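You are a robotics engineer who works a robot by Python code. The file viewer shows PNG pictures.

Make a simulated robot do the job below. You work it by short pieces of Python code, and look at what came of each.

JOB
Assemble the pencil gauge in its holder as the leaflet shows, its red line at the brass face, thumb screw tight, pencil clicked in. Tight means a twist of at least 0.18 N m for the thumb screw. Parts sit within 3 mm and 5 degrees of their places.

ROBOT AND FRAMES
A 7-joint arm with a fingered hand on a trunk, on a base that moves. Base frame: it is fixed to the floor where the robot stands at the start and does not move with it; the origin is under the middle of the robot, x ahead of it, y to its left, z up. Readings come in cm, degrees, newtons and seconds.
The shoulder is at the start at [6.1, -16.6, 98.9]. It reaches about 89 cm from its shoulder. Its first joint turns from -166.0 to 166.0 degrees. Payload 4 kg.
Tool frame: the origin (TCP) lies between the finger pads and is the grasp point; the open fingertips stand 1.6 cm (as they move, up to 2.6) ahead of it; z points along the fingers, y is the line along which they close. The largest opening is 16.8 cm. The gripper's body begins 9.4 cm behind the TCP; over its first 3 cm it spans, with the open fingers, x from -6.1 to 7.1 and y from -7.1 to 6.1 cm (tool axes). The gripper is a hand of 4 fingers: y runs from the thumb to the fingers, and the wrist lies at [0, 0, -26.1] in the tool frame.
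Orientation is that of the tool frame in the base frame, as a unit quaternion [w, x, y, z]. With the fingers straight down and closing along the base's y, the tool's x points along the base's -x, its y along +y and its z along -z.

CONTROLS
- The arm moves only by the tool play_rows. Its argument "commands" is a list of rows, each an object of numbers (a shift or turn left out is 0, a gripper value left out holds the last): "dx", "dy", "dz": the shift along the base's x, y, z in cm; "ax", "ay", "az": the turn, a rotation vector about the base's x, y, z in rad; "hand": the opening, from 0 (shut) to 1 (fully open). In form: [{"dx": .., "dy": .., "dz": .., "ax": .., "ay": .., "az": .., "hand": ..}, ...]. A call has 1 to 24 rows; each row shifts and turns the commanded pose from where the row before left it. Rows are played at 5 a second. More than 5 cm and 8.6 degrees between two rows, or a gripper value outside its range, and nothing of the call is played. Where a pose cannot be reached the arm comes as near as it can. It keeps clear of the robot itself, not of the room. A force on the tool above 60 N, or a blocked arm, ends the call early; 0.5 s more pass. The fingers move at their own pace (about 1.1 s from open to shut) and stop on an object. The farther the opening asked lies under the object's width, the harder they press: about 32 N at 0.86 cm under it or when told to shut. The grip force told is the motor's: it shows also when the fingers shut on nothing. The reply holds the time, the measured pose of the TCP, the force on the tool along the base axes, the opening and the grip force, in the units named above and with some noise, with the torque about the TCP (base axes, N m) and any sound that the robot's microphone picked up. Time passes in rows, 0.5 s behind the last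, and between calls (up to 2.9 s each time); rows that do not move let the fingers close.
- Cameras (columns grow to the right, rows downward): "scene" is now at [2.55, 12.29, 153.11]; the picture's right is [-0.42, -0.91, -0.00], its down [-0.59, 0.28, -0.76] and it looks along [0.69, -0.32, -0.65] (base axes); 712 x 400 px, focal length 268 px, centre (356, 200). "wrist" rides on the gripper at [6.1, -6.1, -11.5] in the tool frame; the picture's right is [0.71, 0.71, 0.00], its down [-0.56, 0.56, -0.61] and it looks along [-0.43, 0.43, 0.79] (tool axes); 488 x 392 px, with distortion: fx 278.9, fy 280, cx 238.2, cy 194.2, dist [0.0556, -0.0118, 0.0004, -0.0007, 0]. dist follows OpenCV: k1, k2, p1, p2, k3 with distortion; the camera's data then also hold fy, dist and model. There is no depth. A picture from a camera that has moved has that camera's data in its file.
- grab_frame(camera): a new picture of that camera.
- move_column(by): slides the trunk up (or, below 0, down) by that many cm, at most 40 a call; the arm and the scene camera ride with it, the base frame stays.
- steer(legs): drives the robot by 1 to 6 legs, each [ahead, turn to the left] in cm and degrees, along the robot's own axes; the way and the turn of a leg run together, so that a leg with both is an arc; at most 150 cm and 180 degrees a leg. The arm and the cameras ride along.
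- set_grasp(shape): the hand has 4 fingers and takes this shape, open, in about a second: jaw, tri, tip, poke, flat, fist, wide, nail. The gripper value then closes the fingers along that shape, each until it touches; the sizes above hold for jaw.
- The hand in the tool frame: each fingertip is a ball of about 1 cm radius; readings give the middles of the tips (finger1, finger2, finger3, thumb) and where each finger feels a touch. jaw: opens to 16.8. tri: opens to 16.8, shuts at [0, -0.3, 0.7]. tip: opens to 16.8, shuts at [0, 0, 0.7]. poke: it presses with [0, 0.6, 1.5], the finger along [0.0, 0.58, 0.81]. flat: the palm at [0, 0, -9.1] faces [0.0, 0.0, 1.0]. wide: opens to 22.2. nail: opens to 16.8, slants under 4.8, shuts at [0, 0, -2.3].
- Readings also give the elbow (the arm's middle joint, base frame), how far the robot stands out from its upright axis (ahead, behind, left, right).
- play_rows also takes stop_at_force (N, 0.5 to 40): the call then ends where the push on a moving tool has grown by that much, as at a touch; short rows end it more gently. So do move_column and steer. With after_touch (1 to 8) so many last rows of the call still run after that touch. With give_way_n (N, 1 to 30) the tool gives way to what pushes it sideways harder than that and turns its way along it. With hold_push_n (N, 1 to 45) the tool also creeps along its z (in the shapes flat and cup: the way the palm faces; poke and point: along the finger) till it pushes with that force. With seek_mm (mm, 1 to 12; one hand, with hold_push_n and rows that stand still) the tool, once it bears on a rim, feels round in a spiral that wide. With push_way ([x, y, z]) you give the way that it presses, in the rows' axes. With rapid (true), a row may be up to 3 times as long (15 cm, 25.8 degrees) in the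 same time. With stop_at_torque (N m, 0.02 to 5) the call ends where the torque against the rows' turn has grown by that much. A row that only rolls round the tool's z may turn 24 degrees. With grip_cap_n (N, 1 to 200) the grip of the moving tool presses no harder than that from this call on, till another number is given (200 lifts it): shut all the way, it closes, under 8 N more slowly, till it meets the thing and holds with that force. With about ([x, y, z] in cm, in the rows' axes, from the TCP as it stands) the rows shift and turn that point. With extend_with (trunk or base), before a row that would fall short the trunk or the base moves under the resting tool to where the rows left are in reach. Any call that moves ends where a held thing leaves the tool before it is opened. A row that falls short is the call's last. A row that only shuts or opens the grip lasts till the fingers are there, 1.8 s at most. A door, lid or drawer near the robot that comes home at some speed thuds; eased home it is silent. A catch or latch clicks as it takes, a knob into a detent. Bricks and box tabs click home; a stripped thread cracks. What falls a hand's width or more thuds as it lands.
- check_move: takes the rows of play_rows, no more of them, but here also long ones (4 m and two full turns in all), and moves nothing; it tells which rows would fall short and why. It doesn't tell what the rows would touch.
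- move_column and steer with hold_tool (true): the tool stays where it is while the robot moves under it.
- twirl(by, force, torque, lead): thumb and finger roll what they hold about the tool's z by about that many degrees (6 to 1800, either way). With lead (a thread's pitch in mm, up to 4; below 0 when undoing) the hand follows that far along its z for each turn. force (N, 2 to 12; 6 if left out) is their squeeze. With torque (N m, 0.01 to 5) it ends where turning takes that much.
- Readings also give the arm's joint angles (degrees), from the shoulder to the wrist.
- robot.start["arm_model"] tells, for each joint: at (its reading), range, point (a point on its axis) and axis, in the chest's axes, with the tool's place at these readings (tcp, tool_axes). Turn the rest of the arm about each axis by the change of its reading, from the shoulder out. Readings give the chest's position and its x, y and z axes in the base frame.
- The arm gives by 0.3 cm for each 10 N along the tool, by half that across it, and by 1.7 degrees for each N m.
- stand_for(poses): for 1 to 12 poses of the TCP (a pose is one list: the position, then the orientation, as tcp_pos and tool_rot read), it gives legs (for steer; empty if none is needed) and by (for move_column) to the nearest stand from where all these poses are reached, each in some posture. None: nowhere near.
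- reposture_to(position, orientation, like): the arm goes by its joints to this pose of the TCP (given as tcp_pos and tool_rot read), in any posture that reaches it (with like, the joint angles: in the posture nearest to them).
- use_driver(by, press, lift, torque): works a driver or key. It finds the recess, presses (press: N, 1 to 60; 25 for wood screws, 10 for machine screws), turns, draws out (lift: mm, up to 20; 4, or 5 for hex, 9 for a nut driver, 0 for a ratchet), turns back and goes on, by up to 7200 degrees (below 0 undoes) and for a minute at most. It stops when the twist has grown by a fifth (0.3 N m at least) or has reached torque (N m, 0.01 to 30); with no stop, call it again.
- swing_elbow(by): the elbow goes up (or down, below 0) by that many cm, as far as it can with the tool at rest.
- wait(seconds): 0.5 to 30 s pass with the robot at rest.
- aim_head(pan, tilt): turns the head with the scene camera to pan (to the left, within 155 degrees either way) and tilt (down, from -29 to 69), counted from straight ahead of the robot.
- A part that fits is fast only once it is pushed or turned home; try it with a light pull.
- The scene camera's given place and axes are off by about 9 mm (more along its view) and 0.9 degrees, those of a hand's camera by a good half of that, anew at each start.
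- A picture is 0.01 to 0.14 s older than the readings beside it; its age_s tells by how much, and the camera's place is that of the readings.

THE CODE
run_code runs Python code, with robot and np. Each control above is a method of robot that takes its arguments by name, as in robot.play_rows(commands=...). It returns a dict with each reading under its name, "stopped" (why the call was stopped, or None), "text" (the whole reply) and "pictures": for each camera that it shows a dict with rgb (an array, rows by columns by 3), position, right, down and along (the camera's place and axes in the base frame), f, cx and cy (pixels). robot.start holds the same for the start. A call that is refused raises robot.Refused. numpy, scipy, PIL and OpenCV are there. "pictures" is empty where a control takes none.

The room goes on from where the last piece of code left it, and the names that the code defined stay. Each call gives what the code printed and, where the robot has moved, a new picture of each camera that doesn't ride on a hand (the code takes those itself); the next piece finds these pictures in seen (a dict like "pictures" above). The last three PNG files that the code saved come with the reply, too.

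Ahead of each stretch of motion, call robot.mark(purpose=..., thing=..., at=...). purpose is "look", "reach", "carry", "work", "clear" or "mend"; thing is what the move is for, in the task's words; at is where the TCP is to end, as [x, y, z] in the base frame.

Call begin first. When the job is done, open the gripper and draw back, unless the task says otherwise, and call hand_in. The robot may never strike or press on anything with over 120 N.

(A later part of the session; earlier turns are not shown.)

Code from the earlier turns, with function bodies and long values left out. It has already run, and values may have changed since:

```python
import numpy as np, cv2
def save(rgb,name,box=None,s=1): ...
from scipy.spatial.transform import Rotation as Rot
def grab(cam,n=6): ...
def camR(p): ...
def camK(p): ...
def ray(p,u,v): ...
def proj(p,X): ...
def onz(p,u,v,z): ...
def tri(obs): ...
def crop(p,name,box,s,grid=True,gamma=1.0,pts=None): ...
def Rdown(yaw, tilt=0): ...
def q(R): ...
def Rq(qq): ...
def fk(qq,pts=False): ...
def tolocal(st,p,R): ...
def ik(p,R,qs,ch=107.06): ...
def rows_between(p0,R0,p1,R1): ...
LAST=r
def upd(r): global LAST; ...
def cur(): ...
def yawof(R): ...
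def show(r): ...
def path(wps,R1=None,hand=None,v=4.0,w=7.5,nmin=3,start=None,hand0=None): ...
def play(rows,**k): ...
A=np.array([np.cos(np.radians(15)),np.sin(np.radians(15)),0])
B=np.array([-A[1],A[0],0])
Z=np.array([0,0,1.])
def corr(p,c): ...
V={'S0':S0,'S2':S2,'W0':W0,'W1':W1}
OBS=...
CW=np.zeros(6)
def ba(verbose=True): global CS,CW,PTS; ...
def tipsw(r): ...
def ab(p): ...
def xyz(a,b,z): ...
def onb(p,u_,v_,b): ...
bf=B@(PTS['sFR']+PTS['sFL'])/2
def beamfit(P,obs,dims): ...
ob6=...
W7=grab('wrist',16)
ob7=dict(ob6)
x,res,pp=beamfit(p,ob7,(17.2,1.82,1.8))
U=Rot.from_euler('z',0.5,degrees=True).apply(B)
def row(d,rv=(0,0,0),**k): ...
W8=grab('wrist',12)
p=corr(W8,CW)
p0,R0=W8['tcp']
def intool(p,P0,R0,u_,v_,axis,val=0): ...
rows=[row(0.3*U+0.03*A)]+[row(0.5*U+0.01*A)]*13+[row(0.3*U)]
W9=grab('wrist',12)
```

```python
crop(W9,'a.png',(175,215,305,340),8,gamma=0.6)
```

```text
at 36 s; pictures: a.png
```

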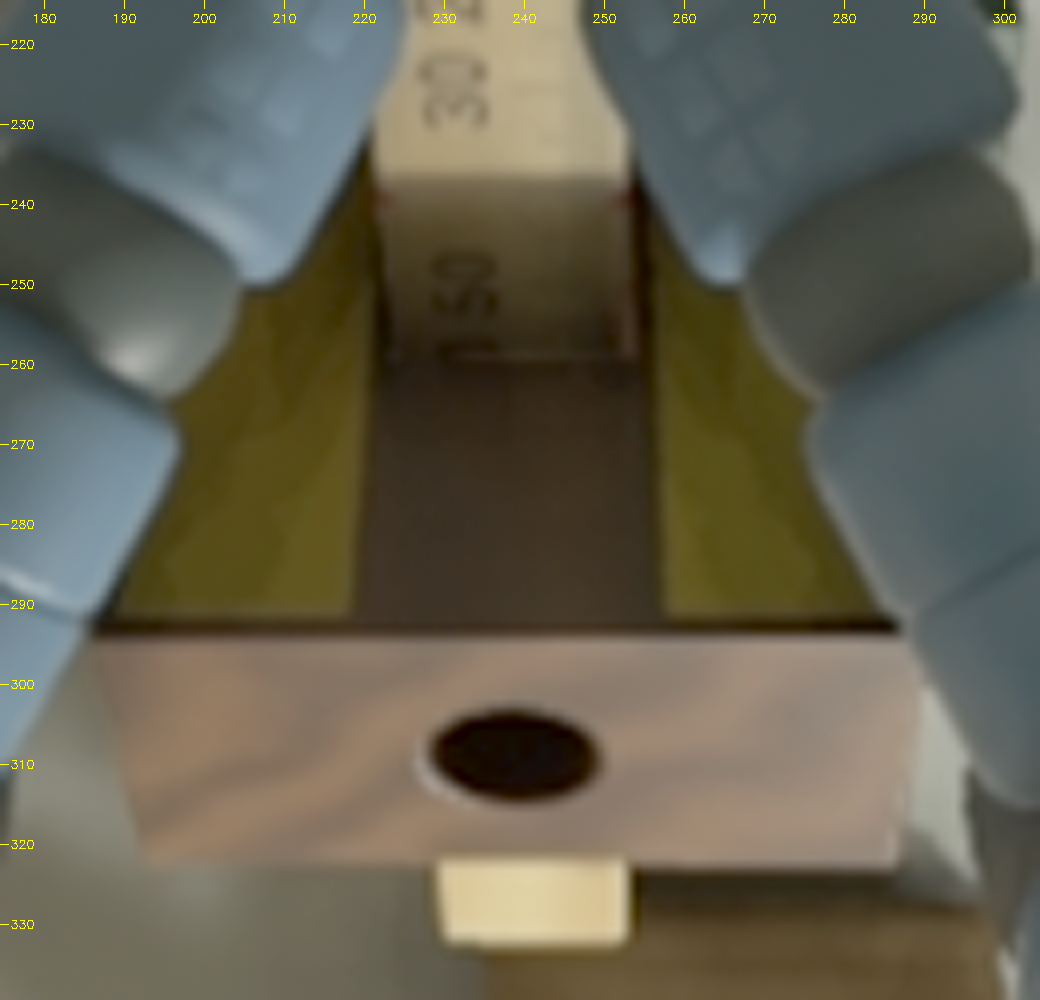

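```python
V['W9']=W9
OBS['W9']={'shole':(238.8,308.9),'sBR':(192.8,322.7),'sBL':(286.5,323.2),'brR':(218.5,291.7),'brL':(257.8,291.7)}
ba(False)
for k in ['shole','sFL','sFR','sBL','sBR','brL','brR']:print(k,ab(PTS[k]))
p=corr(W9,CW)
ob9=dict(ob6);ob9.update({'bBR':(229.8,332.5),'bBL':(253,332.5)})
x,res,pp=beamfit(p,ob9,(17.2,1.82,1.8));print(np.degrees(x[3:]@A),np.degrees(x[5]));print(pp['redL'],pp['redR'],pp['bhole'],pp['bBR'])
print('top front edge',ab(onz(p,238,294,PTS['shole'][2])),'mortise top',ab(onz(p,238,259.6,89.72)),'on beam',ab(onz(p,238,259.6,pp['redL'][2])))
left=B@onz(p,238,294,PTS['shole'][2])-pp['redL'][1];print(left)
```

```text
cost 46.92318930918182 CW [-0.03  0.02 -0.02] [-0.26  0.25  0.12] sd [0.18 0.22 0.25] [0.18 0.22 0.21] CS [ 0.29 -0.18  1.72] [-0.1   0.13  0.39]
shole [ 44.49 -39.26  92.11]
sFL [ 41.66 -40.62  92.07]
sFR [ 47.28 -40.7   92.08]
sBL [ 41.62 -37.88  92.21]
sBR [ 47.27 -37.8   92.15]
brL [ 43.41 -40.7   91.94]
brR [ 45.59 -40.66  91.92]
0.5315977329325162 0.6759663025070471
[ 43.65 -42.18  89.57] [ 45.47 -42.16  89.57] [ 44.61 -46.37  89.53] [ 45.34 -31.36  89.67]
top front edge [ 44.53 -40.7   92.11] mortise top [ 44.55 -40.6   89.72] on beam [ 44.55 -40.41  89.57]
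1.4844613010372072
at 36 s; pictures: none, as the robot has not moved
```

```python
bstart=ab(cur()[0])[1]
robot.mark(purpose='work',thing='beam: red line to the brass face',at=list(cur()[0]+1.52*U))
rows=[row(0.25*U)]*2+[row(0.17*U)]*6
r=play(rows,stop_at_force=3.5)
W10=grab('wrist',12);W10['tcp']=cur();print(ab(cur()[0]),ab(cur()[0])[1]-bstart)
crop(W10,'a.png',(160,160,320,340),6,gamma=0.6)
```

```text
t 37.7 stop stopped in row 8: the force on the tool changed by as much as was asked; the commanded pose now lies on the row's line, as far along as the tool got pos [54.42, -31.87, 89.41] ypr [59.08  0.14  0.71] F [-0.2, -1.7, -0.2] M [-0.05, 0.03, 0.12] w 4.15 g 24.6
  tips [[1.98, 0.0, 0.34], [0.0, 2.06, 0.29], [-2.22, 0.03, 0.32], [-0.06, -2.28, 0.25]] q [-17.8, -79.8, 25.0, 100.3, -1.2, 54.4, -120.4]
  > touch: [[1.64, -0.38, 0.32], [-0.36, 1.72, 0.32], [-1.66, 0.49, 0.3], [0.57, -1.88, 0.3]]
  > joints allow a turn about the tool's z of: [290.0, -50.0]
  > stopped in row 8: the force on the tool changed by as much as was asked; the commanded pose now lies on the row's line, as far along as the tool got
[ 44.32 -44.87  89.41] 0.9017785361548789
at 38 s; pictures: scene, a.png
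```

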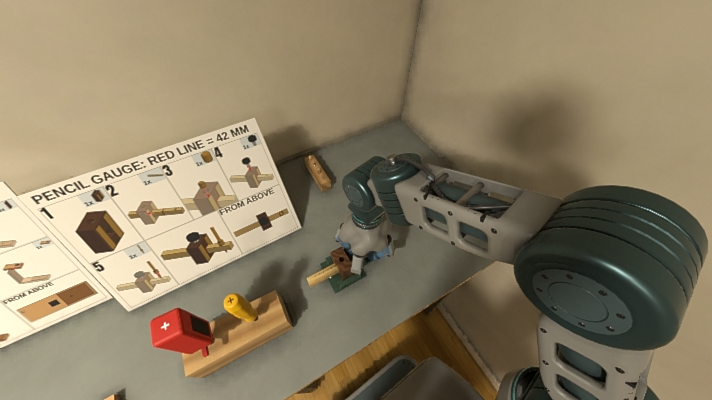

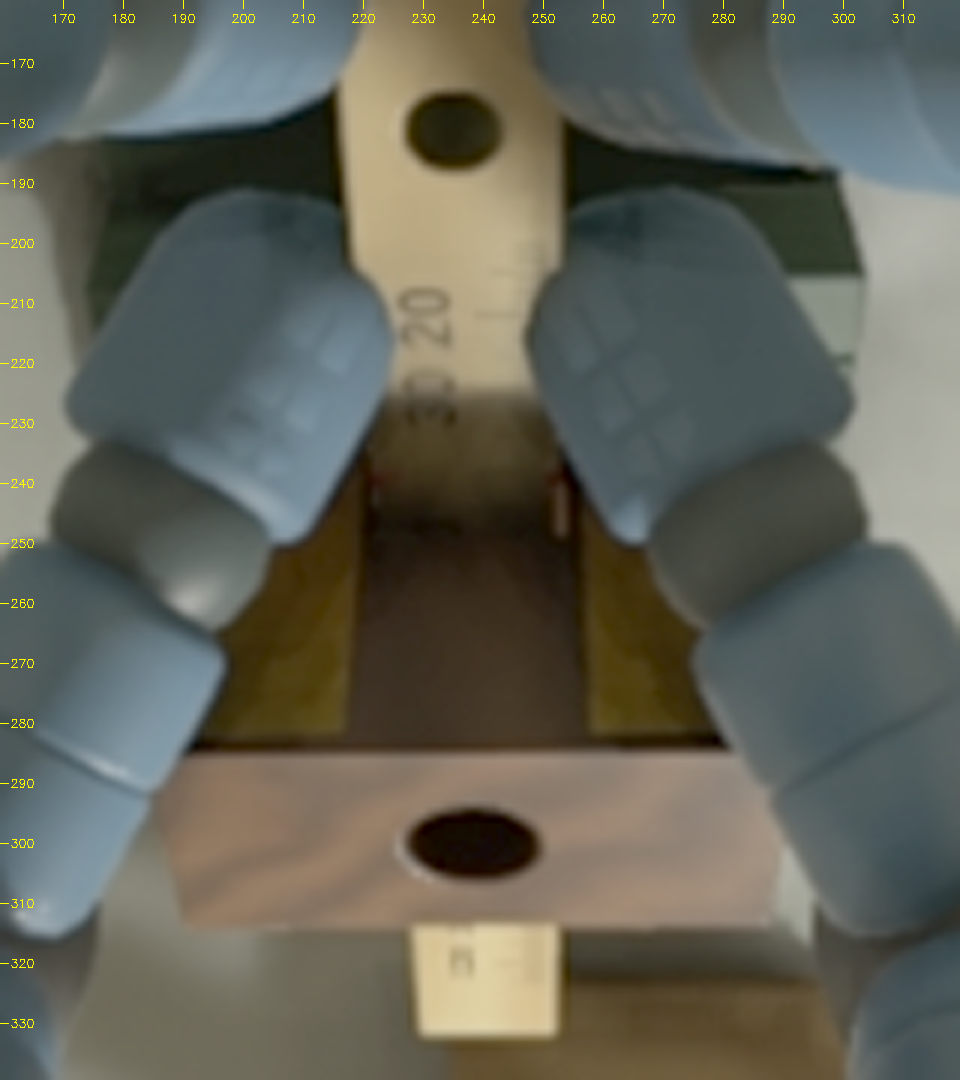

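```python
robot.mark(purpose='work',thing='beam: red line to the brass face',at=list(cur()[0]-0.9*U))
r=play([row(-0.15*U,hand=0.22),row(-0.4*U+0.05*Z),row(-0.35*U+0.05*Z)])
W11=grab('wrist',12);W11['tcp']=cur();print(ab(cur()[0]))
crop(W11,'a.png',(160,110,320,340),5,gamma=0.6)
```

```text
t 38.9 stop None pos [54.65, -32.67, 89.49] ypr [59.18  0.14  0.71] F [-0.2, 0.8, -1.4] M [-0.06, 0.0, 0.03] w 4.09 g 16.3
  tips [[2.05, -0.04, 0.31], [0.0, 2.06, 0.29], [-2.22, 0.03, 0.32], [-0.05, -2.27, 0.38]] q [-17.2, -79.2, 24.9, 100.3, -1.1, 54.7, -121.6]
  > touch: [[1.57, -0.51, 0.29], [-0.46, 1.66, 0.26], [-1.7, 0.45, 0.25], [0.52, -1.86, 0.36]]
  > joints allow a turn about the tool's z of: [290.0, -50.0]
[ 44.33 -45.7   89.49]
at 39 s; pictures: scene, a.png
```

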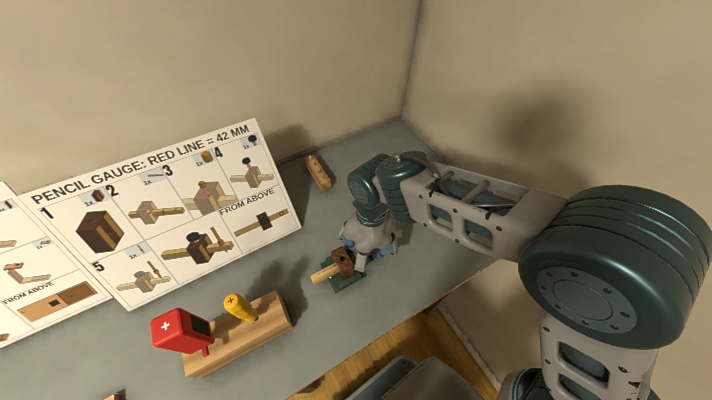

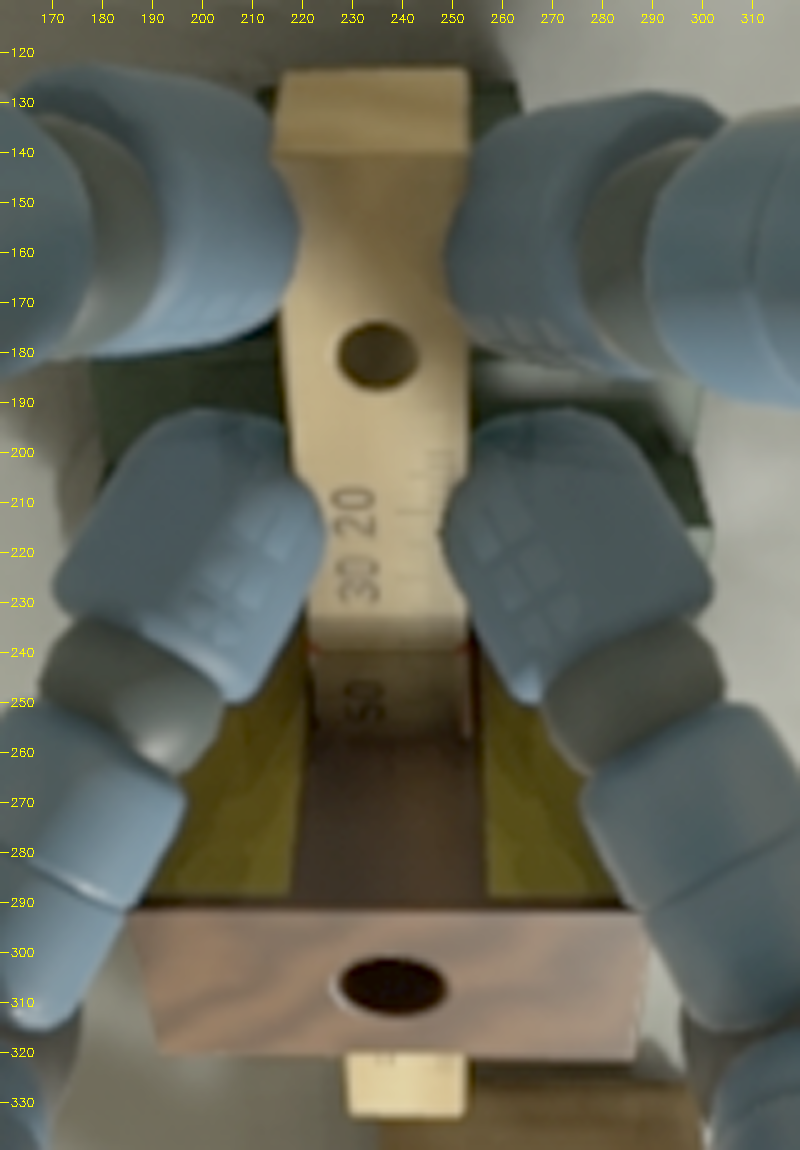

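```python
robot.mark(purpose='mend',thing='beam: new grip nearer its end',at=list(cur()[0]-0.85*U))
r=play([row(0*U,hand=0.30),row(-0.4*U),row(-0.45*U)])
W11=grab('wrist',12);W11['tcp']=cur();print(ab(cur()[0]))
crop(W11,'a.png',(160,110,320,340),5,gamma=0.6)
```

```text
t 40.6 stop None pos [55.11, -33.35, 89.47] ypr [58.98  0.1   0.87] F [0.0, -0.6, 0.2] M [0.01, 0.0, -0.04] w 5.08 g 0.1
  tips [[3.37, -0.02, 0.63], [0.01, 3.35, 0.57], [-3.3, -0.06, 0.69], [0.0, -3.33, 0.55]] q [-16.8, -78.4, 25.0, 100.0, -1.3, 54.8, -122.6]
  > joints allow a turn about the tool's z of: [300.0, -50.0]
[ 44.6  -46.48  89.47]
at 41 s; pictures: scene, a.png
```

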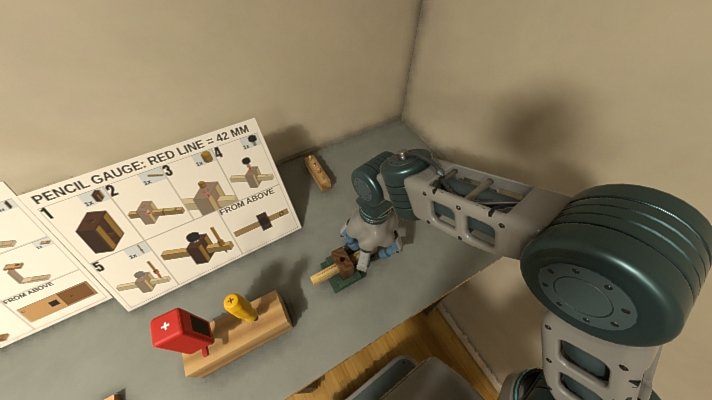

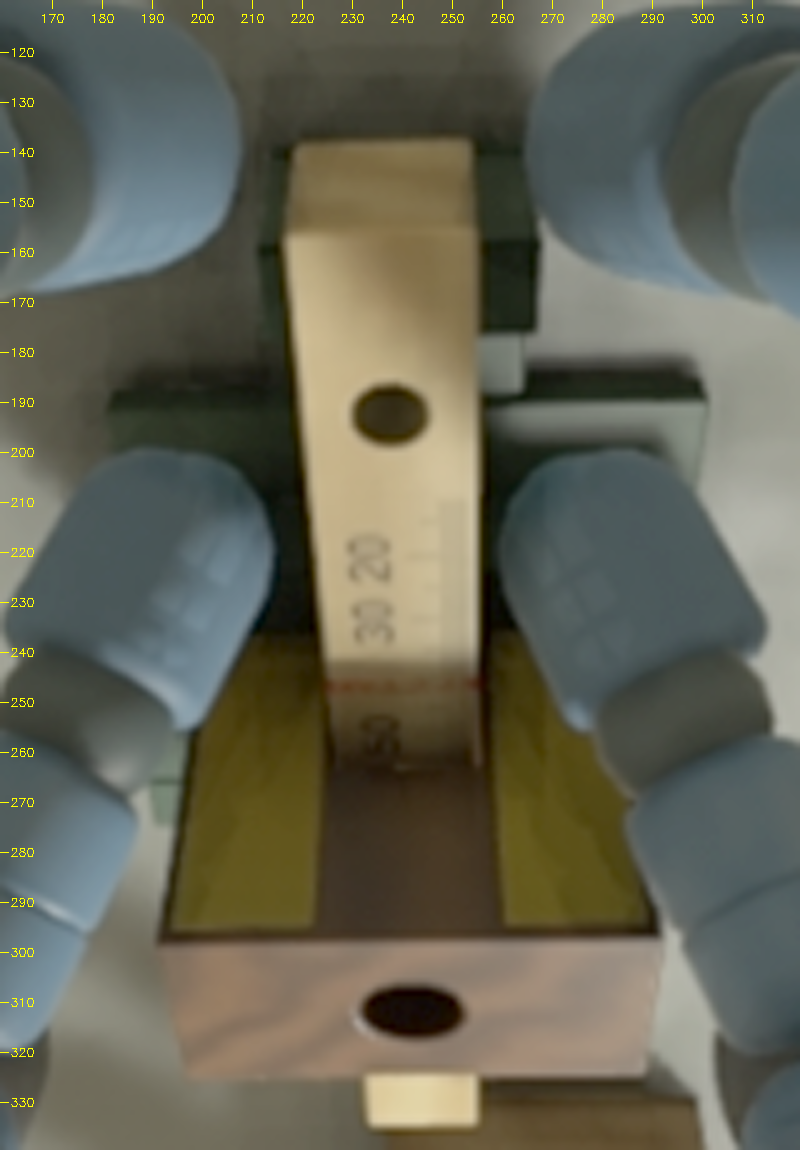

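```python
r=play([row(-0.05*A,hand=0.0),row(0*U)],grip_cap_n=8)
W12=grab('wrist',12);W12['tcp']=cur();print(ab(cur()[0]))
crop(W12,'a.png',(160,110,320,340),5,gamma=0.6)
```

```text
t 42.2 stop None pos [54.93, -33.46, 89.51] ypr [59.08  0.04  0.77] F [-0.9, -0.3, -0.1] M [0.0, -0.01, 0.05] w 2.85 g 7.6
  tips [[2.34, 0.0, 0.59], [0.01, 2.4, 0.54], [-2.18, 0.01, 0.56], [-0.01, -2.2, 0.59]] q [-16.7, -78.6, 25.0, 100.2, -1.3, 54.7, -122.5]
  > touch: [[1.87, -0.49, 0.59], [-0.48, 1.85, 0.65], [-1.71, 0.43, 0.61], [0.54, -1.65, 0.6]]
  > joints allow a turn about the tool's z of: [300.0, -50.0]
[ 44.4  -46.54  89.51]
at 42 s; pictures: scene, a.png
```

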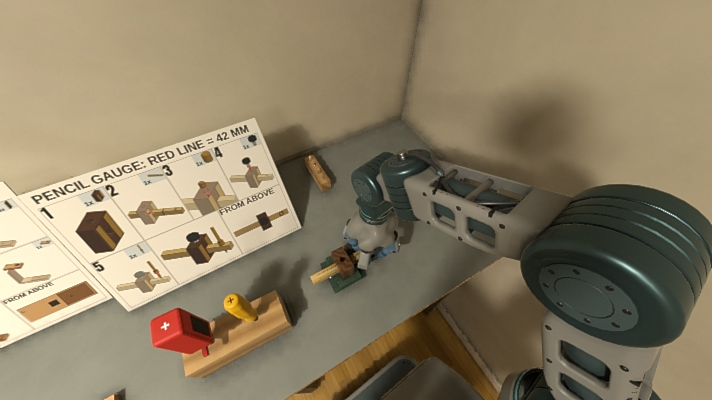

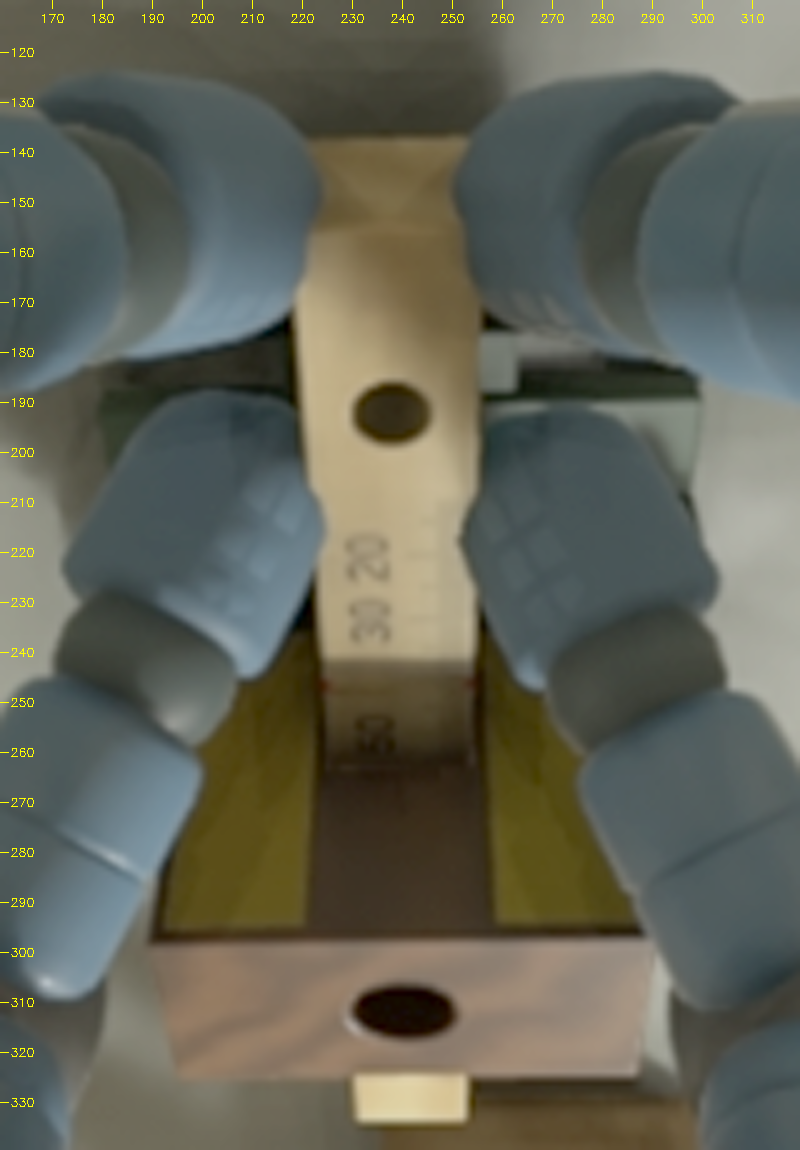

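```python
p=corr(W12,CW)
ob12={'bBR':(230.4,334.2),'bBL':(253.2,334.2),'bhole':(237.9,192.2),'redL':(253.6,246.4),'redR':(224.4,246.8)}
zb=89.5
red=ab(onz(p,239,246.6,zb));hole=ab(onz(p,237.9,192.2,zb));tipp=ab(onz(p,241.8,334.2,zb));face=ab(onz(p,239,297.6,92.11))
print(red,hole,tipp,face,ab(onz(p,239,263.2,89.72)),red[1]-hole[1],tipp[1]-hole[1])
left=face[1]-red[1];print(left)
```

```text
[ 44.58 -42.    89.5 ] [ 44.57 -46.24  89.5 ] [ 44.52 -30.93  89.5 ] [ 44.59 -40.71  92.11] [ 44.6  -40.69  89.72] 4.232763709583679 15.306947772467598
1.2909278773629893
at 42 s; pictures: none, as the robot has not moved
```

```python
bstart=ab(cur()[0])[1]
robot.mark(purpose='work',thing='beam: red line to the brass face',at=list(cur()[0]+1.32*U))
r=play([row(0.25*U)]*4+[row(0.16*U)]*2,stop_at_force=4)
W13=grab('wrist',16);W13['tcp']=cur();print(ab(cur()[0]),ab(cur()[0])[1]-bstart)
crop(W13,'a.png',(180,170,300,340),6,gamma=0.5)
```

```text
t 43.7 stop None pos [54.62, -32.2, 89.5] ypr [58.98  0.2   0.81] F [-0.2, -0.7, -0.8] M [0.01, 0.01, 0.01] w 2.88 g 7.9
  tips [[2.34, 0.0, 0.59], [0.01, 2.4, 0.54], [-2.18, 0.01, 0.56], [-0.01, -2.2, 0.59]] q [-17.6, -79.4, 24.8, 100.4, -1.2, 54.5, -120.9]
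  > touch: [[1.75, -0.51, 0.58], [-0.59, 1.89, 0.63], [-1.71, 0.49, 0.64], [0.53, -1.7, 0.61]]
  > joints allow a turn about the tool's z of: [290.0, -50.0]
[ 44.42 -45.24  89.5 ] 1.2973004451060106
at 44 s; pictures: scene, a.png
```

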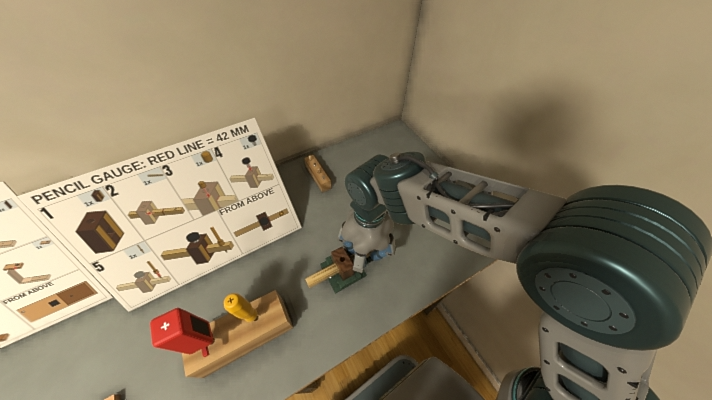

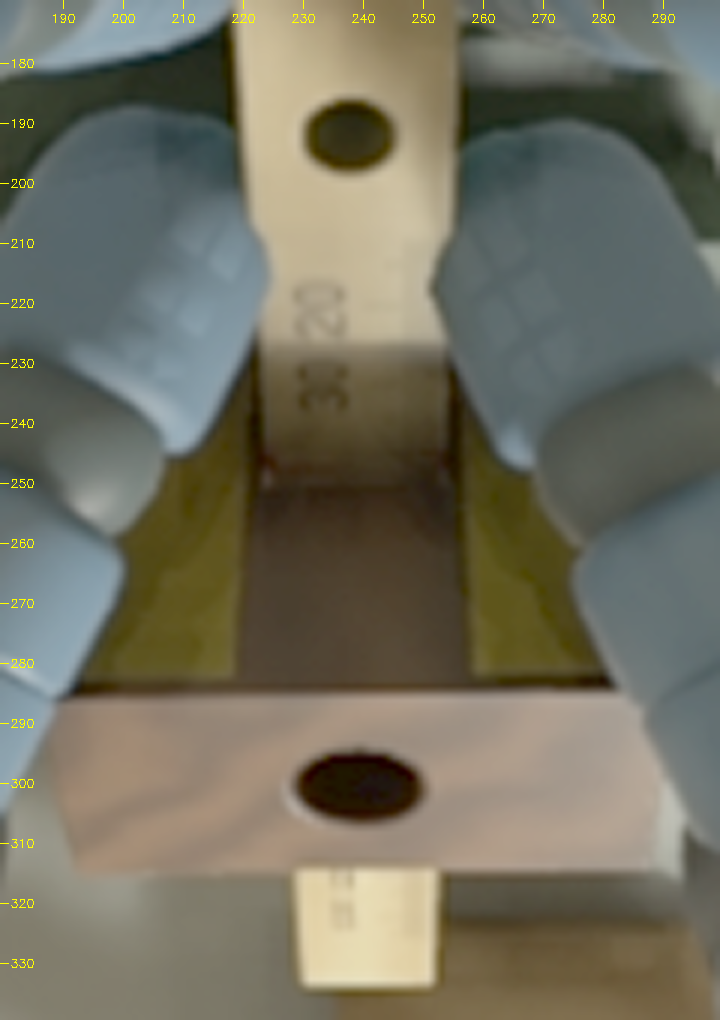

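```python
p0,R0=cur()
robot.mark(purpose='clear',thing='beam',at=list(p0-0.8*U+4.5*Z))
r=play([row(0*U,hand=0.29),row(-0.15*U+0.2*Z),row(-0.3*U+0.8*Z),row(-0.3*U+1.5*Z),row(-0.3*U+2*Z)])
W14=grab('wrist',12);W14['tcp']=cur()
tgt=xyz(52.5,-66.5,100.5)
robot.mark(purpose='reach',thing='brass pad',at=list(tgt))
r=play(path([xyz(45,-49,99.5),xyz(48,-57,101.5),tgt],Rdown(-30),hand=1.0,hand0=0.29,v=3.5))
r=upd(robot.set_grasp(shape='tip'));show(r)
W15=grab('wrist',12);W15['tcp']=cur()
crop(W14,'a.png',(180,80,300,320),4,gamma=0.6)
crop(W15,'b.png',(0,0,488,392),2,gamma=0.8)
```

```text
t 45.8 stop None pos [54.8, -33.32, 94.05] ypr [58.98  0.2   0.81] F [-0.4, 0.3, 0.5] M [0.01, 0.03, -0.01] w 5.12 g 0.0
  tips [[3.46, -0.04, 0.54], [0.01, 3.38, 0.61], [-3.34, 0.0, 0.7], [-0.06, -3.41, 0.58]] q [-18.0, -77.3, 20.1, 97.5, -1.6, 62.1, -122.1]
  > joints allow a turn about the tool's z of: [300.0, -50.0]
t 49.3 stop None pos [67.86, -50.42, 100.49] ypr [-29.91   0.25  -0.05] F [-0.6, -0.6, 0.6] M [-0.04, -0.06, 0.01] w 16.73 g 0.1
  tips [[9.41, -0.01, 0.68], [0.0, 9.48, 0.67], [-9.37, 0.03, 0.69], [0.03, -9.22, 0.68]] q [-28.2, -39.6, 33.9, 63.5, 0.2, 82.8, -62.3]
  > joints allow a turn about the tool's z of: [240.0, -170.0]
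t 50.2 stop None pos [67.85, -50.4, 100.48] ypr [-29.8    0.25  -0.05] F [-0.2, -0.1, -1.2] M [-0.02, 0.01, 0.0] w 16.73 g 0.1
  tips [[12.06, 0.01, -1.05], [0.0, 9.48, 0.67], [-12.21, 0.04, -1.14], [0.03, -9.22, 0.68]] q [-28.2, -39.8, 33.8, 63.6, 0.5, 82.8, -62.6]
at 50 s; pictures: scene, a.png, b.png
```

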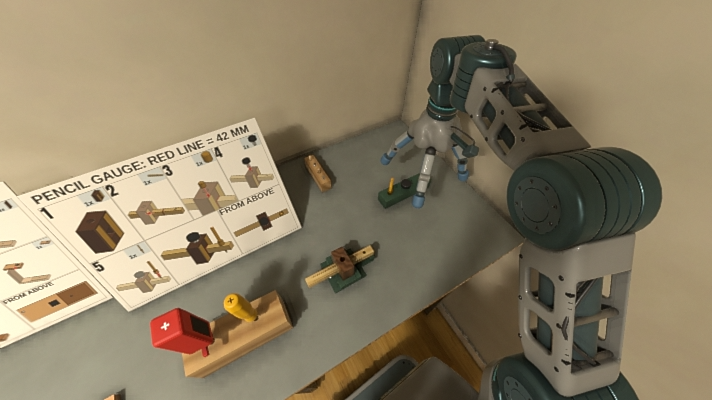

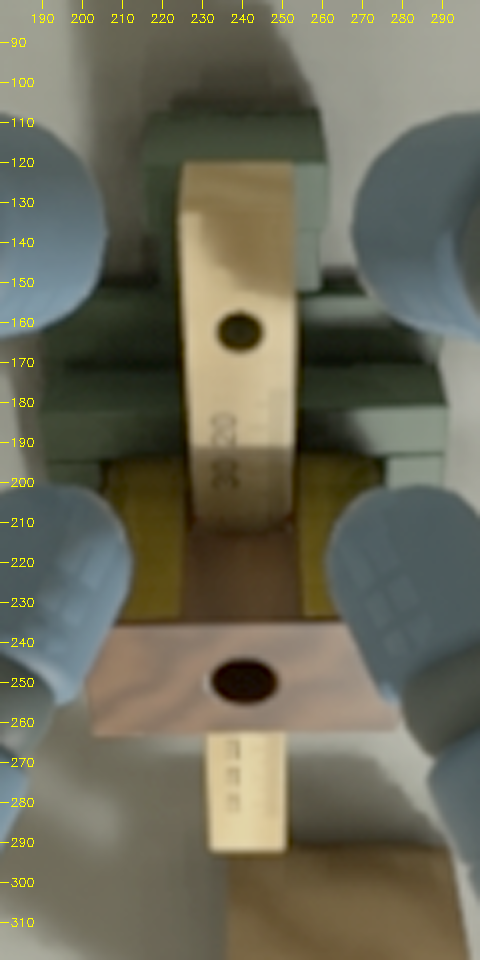

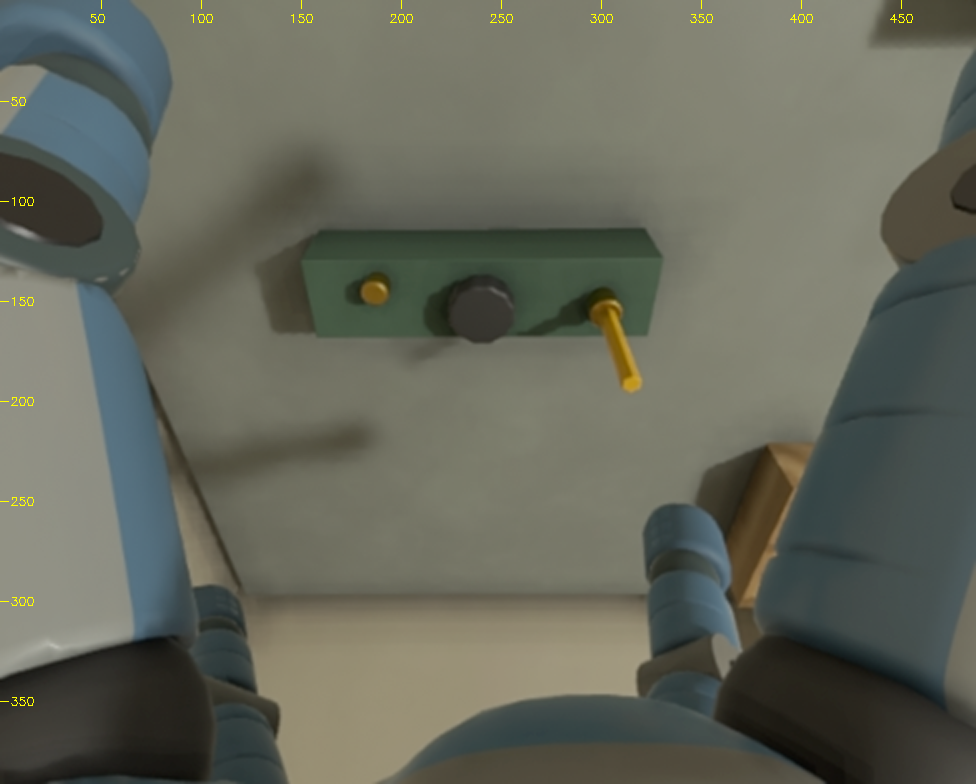

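```python
W15=grab('wrist',16);W15['tcp']=cur()
crop(W15,'a.png',(145,105,265,180),9,gamma=0.7)
crop(W15,'b.png',(265,105,345,205),9,gamma=0.7)
crop(W14,'c.png',(195,110,285,270),6,gamma=0.6)
```

```text
at 50 s; pictures: a.png, b.png, c.png
```

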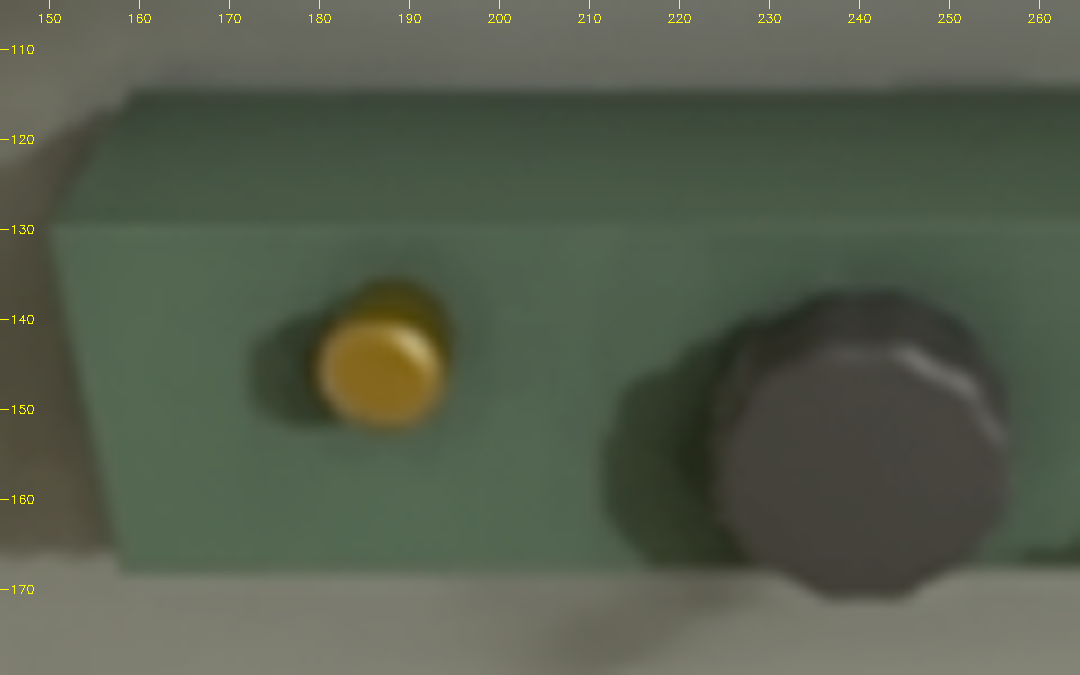

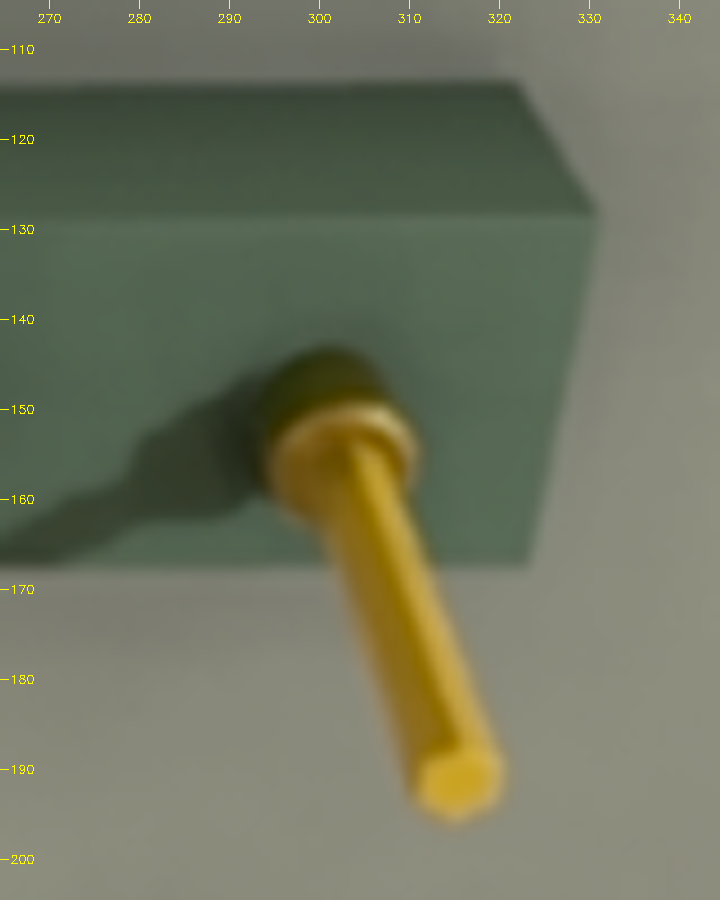

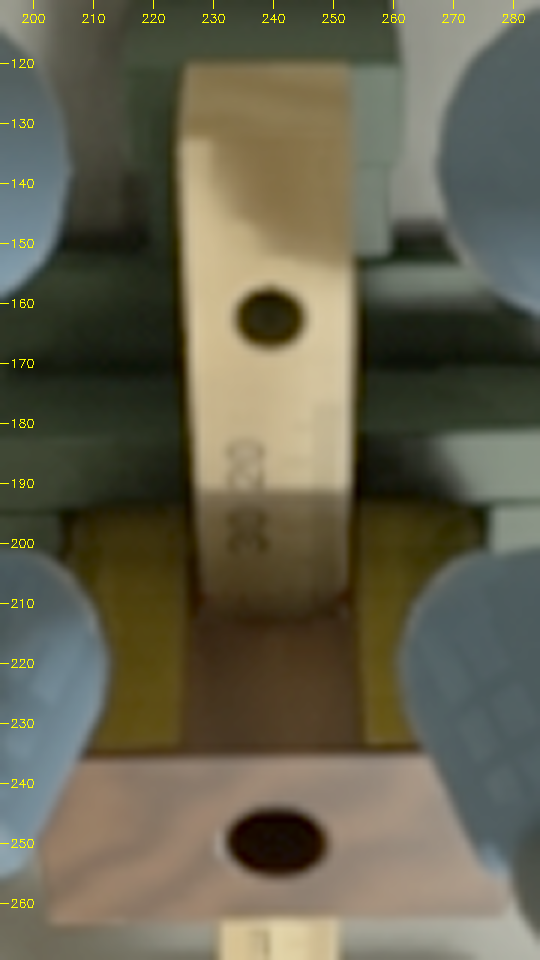

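```python
V['W14']=W14;V['W15']=W15
OBS['W14']={'shole':(240.4,249.8),'sBR':(202.5,263.5),'brR':(224.5,234),'brL':(255.3,233.7)}
OBS['W15']={'pad':(187,146.1),'knob':(240.5,157),'pentop':(315.6,191.5),'kNL':(331,128.3),'kFL':(323.2,167.6),'kNR':(150.2,129.7),'kFR':(157.8,168.3),'kbNL':(322,113.6),'kbNR':(159,115)}
OBS['S2'].update({'kFL':(378,192),'kFR':(423.3,171),'kNR':(430.5,179.5),'kbNL':(385,208.2),'kbNR':(428,187)})
OBS['S0'].update({'kFL':(404.6,185.2),'kFR':(429.8,170.8),'kNR':(437.3,175.2),'kbNL':(411,196.6),'kbNR':(435.7,181.5)})
ba(False)
for k in ['shole','pad','knob','pentop','kFL','kFR','kNR','kbNL','kbNR','rbot']:print(k,ab(PTS[k]))
p=corr(W15,CW)
for n,a in [('b1',(322,113.6)),('b2',(159,115))]:print(n,ab(onz(p,*a,85.25)))
for z in (88.4,88.7,89):print(z,[ab(onz(p,*a,z)) for a in [(331,128.3),(150.2,129.7),(323.2,167.6),(157.8,168.3),(188.3,141.7),(301,149.5)]])
```

```text
cost 54.29557095986529 CW [0.19 0.1  0.03] [-0.34  0.28 -0.05] sd [0.12 0.21 0.24] [0.19 0.2  0.17] CS [0.22 0.02 1.71] [-0.13 -0.02  0.31]
shole [ 44.29 -39.24  92.11]
pad [ 55.47 -70.6   89.99]
knob [ 56.36 -65.93  90.3 ]
pentop [ 56.23 -60.46  95.54]
kFL [ 58.19 -58.02  89.11]
kFR [ 58.31 -73.84  89.08]
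kNR [ 54.52 -73.89  88.81]
kbNL [ 54.22 -58.11  85.82]
kbNR [ 54.49 -73.85  85.53]
rbot [ 42.9  -47.13  85.34]
b1 [ 54.42 -57.95  85.25]
b2 [ 54.59 -73.94  85.25]
88.4 [array([ 54.53, -57.86,  88.4 ]), array([ 54.69, -74.04,  88.4 ]), array([ 58.62, -57.78,  88.4 ]), array([ 58.74, -74.08,  88.4 ]), array([ 55.84, -70.76,  88.4 ]), array([ 56.63, -60.23,  88.4 ])]
88.7 [array([ 54.39, -57.96,  88.7 ]), array([ 54.56, -73.94,  88.7 ]), array([ 58.43, -57.88,  88.7 ]), array([ 58.55, -73.98,  88.7 ]), array([ 55.69, -70.7 ,  88.7 ]), array([ 56.47, -60.3 ,  88.7 ])]
89 [array([ 54.26, -58.07,  89.  ]), array([ 54.42, -73.83,  89.  ]), array([ 58.25, -57.99,  89.  ]), array([ 58.36, -73.88,  89.  ]), array([ 55.54, -70.64,  89.  ]), array([ 56.31, -60.38,  89.  ])]
at 50 s; pictures: none, as the robot has not moved
```

```python
p=corr(W15,CW);print('wall',ab(onz(p,120,295,85.25)),ab(onz(p,73,182,85.25)))
tgt=xyz(55.5,-70.62,93.6)
robot.mark(purpose='reach',thing='brass pad',at=list(xyz(55.5,-70.62,90.4)))
r=play(path([xyz(55.0,-70,97),tgt],Rdown(-30),hand=0.16,hand0=1,v=1.6))
W16=grab('wrist',16);W16['tcp']=cur();print(ab(cur()[0]))
crop(W16,'a.png',(0,0,488,392),2,gamma=0.8,pts=proj(corr(W16,CW),[PTS['pad'],PTS['knob'],PTS['pentop']]+list(tipsw(LAST))))
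crop(W16,'b.png',(180,90,310,220),8,gamma=0.7)
```

```text
wall [ 84.9  -85.35  85.25] [ 62.62 -85.09  85.25]
t 52.5 stop None pos [71.9, -53.97, 93.42] ypr [-30.13   0.06  -0.22] F [0.1, 0.3, -1.6] M [0.0, 0.0, -0.02] w 3.42 g 4.7
  tips [[12.42, 0.0, -1.23], [-0.02, 2.92, 0.77], [-12.49, -0.01, -1.31], [0.02, -2.54, 0.67]] q [-30.6, -32.8, 46.5, 56.0, 0.4, 77.4, -66.5]
  > joints allow a turn about the tool's z of: [250.0, -160.0]
[ 55.48 -70.74  93.42]
at 53 s; pictures: scene, a.png, b.png
```

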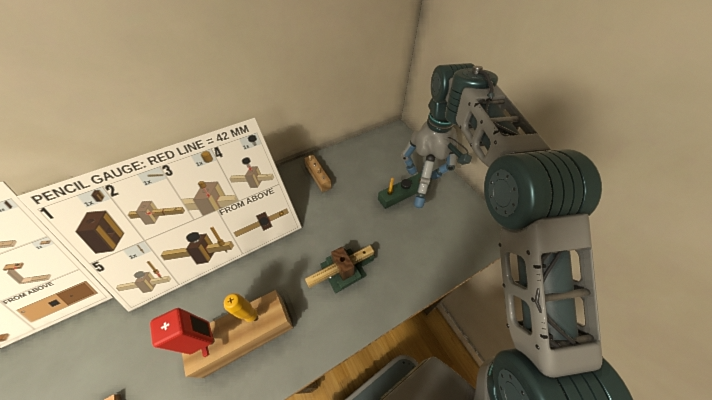

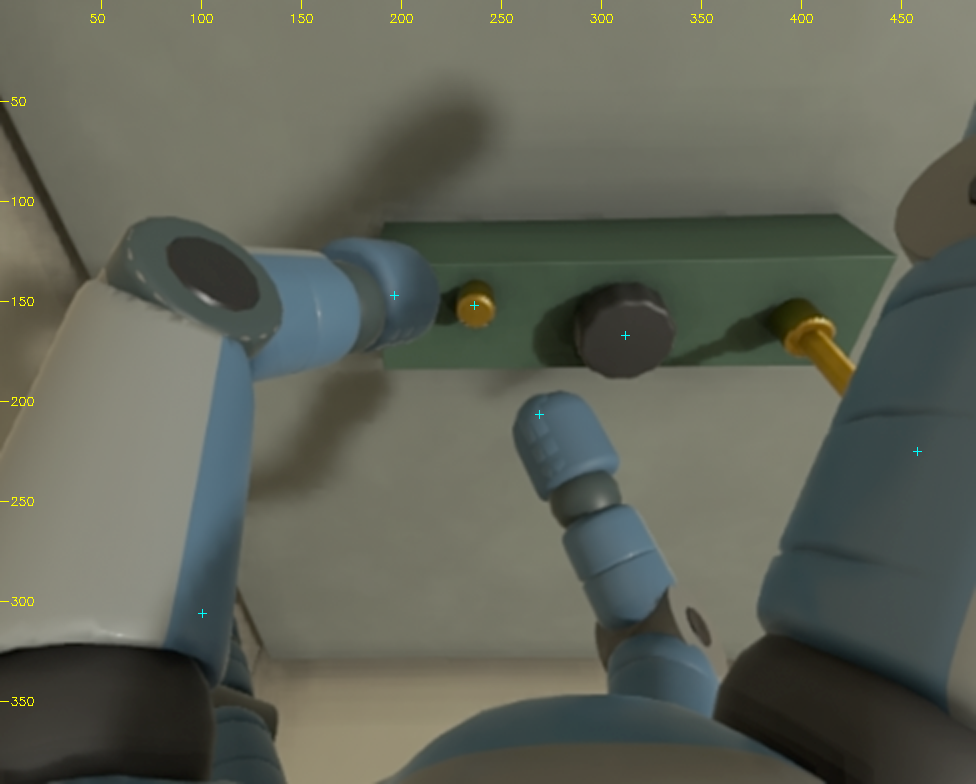

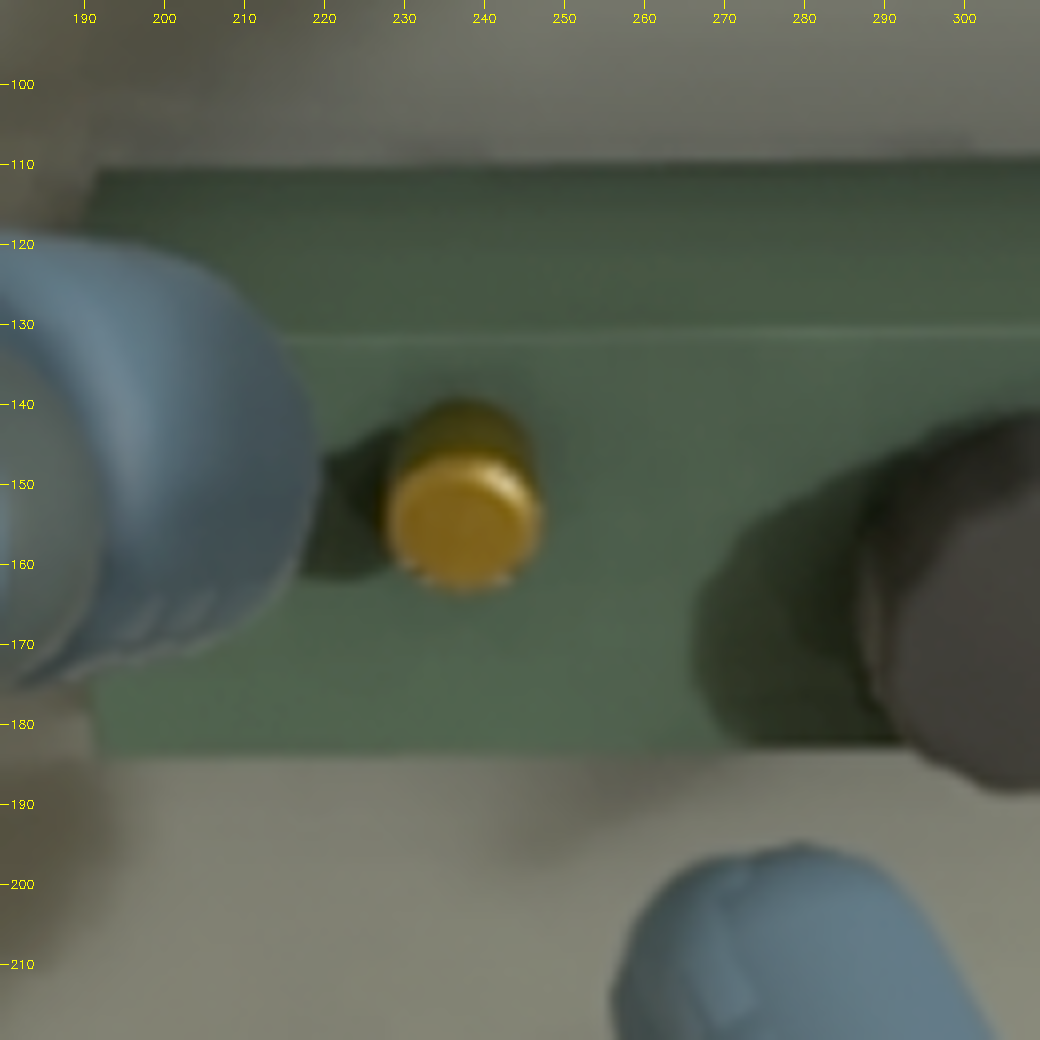

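```python
W16=grab('wrist',16);W16['tcp']=cur()
V['W16']=W16
OBS['W16']={'pad':(237.6,155),'knob':(311.8,169.2),'kNL':(447.3,127),'kbNL':(419,106.3),'kbNR':(191.5,110.8),'kFR':(191.8,184.2)}
ba(False)
for k in ['shole','pad','knob','pentop','kFL','kFR','kNR','kNL','kbNL','kbNR','rbot']:print(k,ab(PTS[k]))
p=corr(W16,CW)
print('cam in tool',W16['tcp'][1].inv().apply(p['position']-W16['tcp'][0]),W16['tcp'][1].inv().apply(W16['position']-W16['tcp'][0]))
for k in V:
    if 'tcp' in V[k]: print(k,V[k]['tcp'][1].inv().apply(V[k]['position']-V[k]['tcp'][0]))
for z in (89.6,89.8,90,90.2): print(z,ab(onz(p,237.6,155,z)),np.linalg.norm(onz(p,228,155,z)-onz(p,247.2,155,z)),ab(onz(corr(W15,CW),187,146.1,z)))
print('base front',[ab(onz(p,237.6,139.3,z)) for z in (88.7,88.9,89.1)])
crop(W16,'a.png',(275,125,450,215),6,gamma=0.6)
```

```text
cost 57.840371852313964 CW [ 0.14  0.09 -0.02] [-0.25  0.26 -0.03] sd [0.11 0.2  0.24] [0.18 0.18 0.16] CS [0.22 0.1  1.61] [-0.27 -0.01  0.31]
shole [ 44.33 -39.25  92.17]
pad [ 55.48 -70.59  90.22]
knob [ 56.44 -65.97  90.36]
pentop [ 56.29 -60.5   95.63]
kFL [ 58.26 -58.05  89.2 ]
kFR [ 58.26 -73.79  89.38]
kNR [ 54.57 -73.91  88.95]
kNL [ 54.35 -58.1   89.11]
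kbNL [ 54.3  -58.14  85.86]
kbNR [ 54.55 -73.89  85.61]
rbot [ 42.94 -47.14  85.4 ]
cam in tool [  6.16  -5.77 -11.68] [  6.1   -5.91 -11.61]
W1 [  5.98  -6.01 -11.39]
W2 [  6.01  -6.08 -11.58]
W3 [  6.02  -6.16 -11.5 ]
W6 [  6.16  -6.11 -11.56]
W9 [  6.01  -6.17 -11.47]
W14 [  5.9   -6.01 -11.44]
W15 [  6.14  -6.13 -11.37]
W16 [  6.1   -5.91 -11.61]
89.6 [ 55.91 -70.58  89.6 ] 1.216270966121397 [ 55.69 -70.74  89.6 ]
89.8 [ 55.79 -70.58  89.8 ] 1.2005939832830486 [ 55.58 -70.7   89.8 ]
90 [ 55.68 -70.58  90.  ] 1.1849170004446996 [ 55.48 -70.66  90.  ]
90.2 [ 55.56 -70.58  90.2 ] 1.1692400176063509 [ 55.37 -70.62  90.2 ]
base front [array([ 55.27, -70.58,  88.7 ]), array([ 55.17, -70.58,  88.9 ]), array([ 55.07, -70.58,  89.1 ])]
at 53 s; pictures: a.png
```

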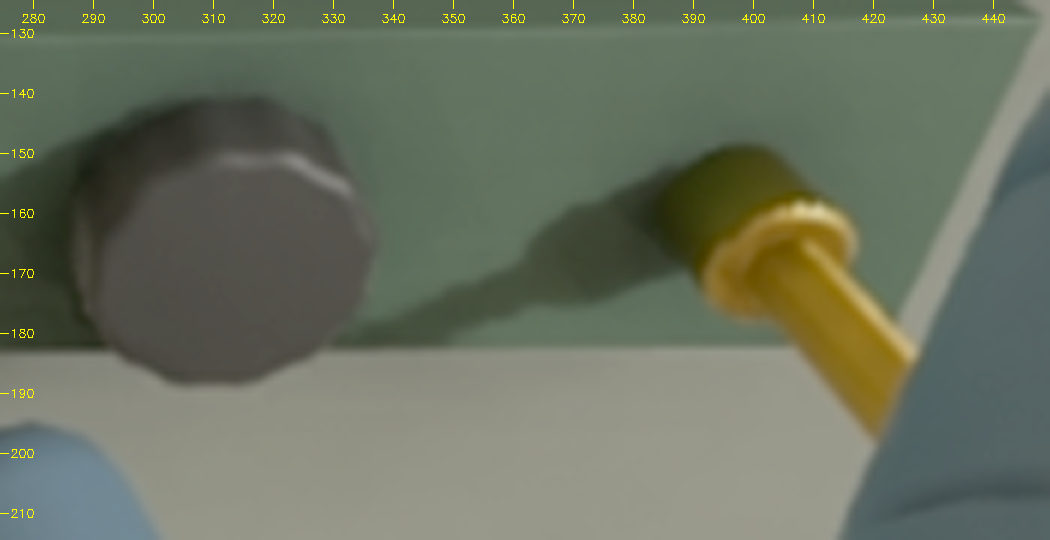

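```python
ks=[k for k in V if 'tcp' in V[k]]
C0=np.mean([V[k]['tcp'][1].inv().apply(V[k]['position']-V[k]['tcp'][0]) for k in ks],0)
RC=Rot.from_matrix([camR(V[k])@V[k]['tcp'][1].as_matrix() for k in ks]).mean()   # tool->cam
def tcpc(P):
    R=Rot.from_matrix(camR(P).T)*RC;return P['position']-R.apply(C0),R
print(C0,[robot.grab_frame(camera='wrist')['pictures']['wrist']['position'] for i in range(4)])
pc,Rc=tcpc(W16);print(ab(pc),yawof(Rc))
tgt=xyz(55.6,-70.59,0);d=tgt-pc;d[2]=0;print(ab(d))
rows=[row(d*.5-0.8*Z),row(d*.5-1.0*Z),row(-0.5*Z)]+[row(-0.12*Z)]*10
r=play(rows,stop_at_force=2.5)
W17=grab('wrist',12);W17['tcp']=tcpc(W17);print(ab(W17['tcp'][0]))
crop(W17,'b.png',(180,120,310,250),8,gamma=0.7)
```

```text
[  6.04  -6.07 -11.49] [array([ 63.67, -55.98, 105.05]), array([ 63.67, -55.98, 105.05]), array([ 63.67, -55.98, 105.05]), array([ 63.67, -55.98, 105.05])]
[ 55.57 -70.59  93.55] [-30.26   0.02  -0.11]
[ 0.03 -0.    0.  ]
t 56.0 stop stopped in row 13: the force on the tool changed by as much as was asked; the commanded pose now lies on the row's line, as far along as the tool got pos [71.97, -53.88, 90.36] ypr [-30.13  -0.08  -0.14] F [-0.3, 0.0, 1.6] M [0.07, 0.0, 0.03] w 2.58 g 0.0
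  tips [[12.42, 0.0, -1.23], [0.09, 2.23, 0.69], [-12.41, 0.01, -1.3], [0.05, -2.34, 0.66]] q [-29.5, -34.1, 48.4, 58.9, 0.0, 72.6, -66.0]
  > touch: [-, [0.12, 2.25, 1.78], -, -]
  > joints allow a turn about the tool's z of: [250.0, -170.0]
  > stopped in row 13: the force on the tool changed by as much as was asked; the commanded pose now lies on the row's line, as far along as the tool got
[ 55.64 -70.58  90.23]
at 56 s; pictures: scene, b.png
```

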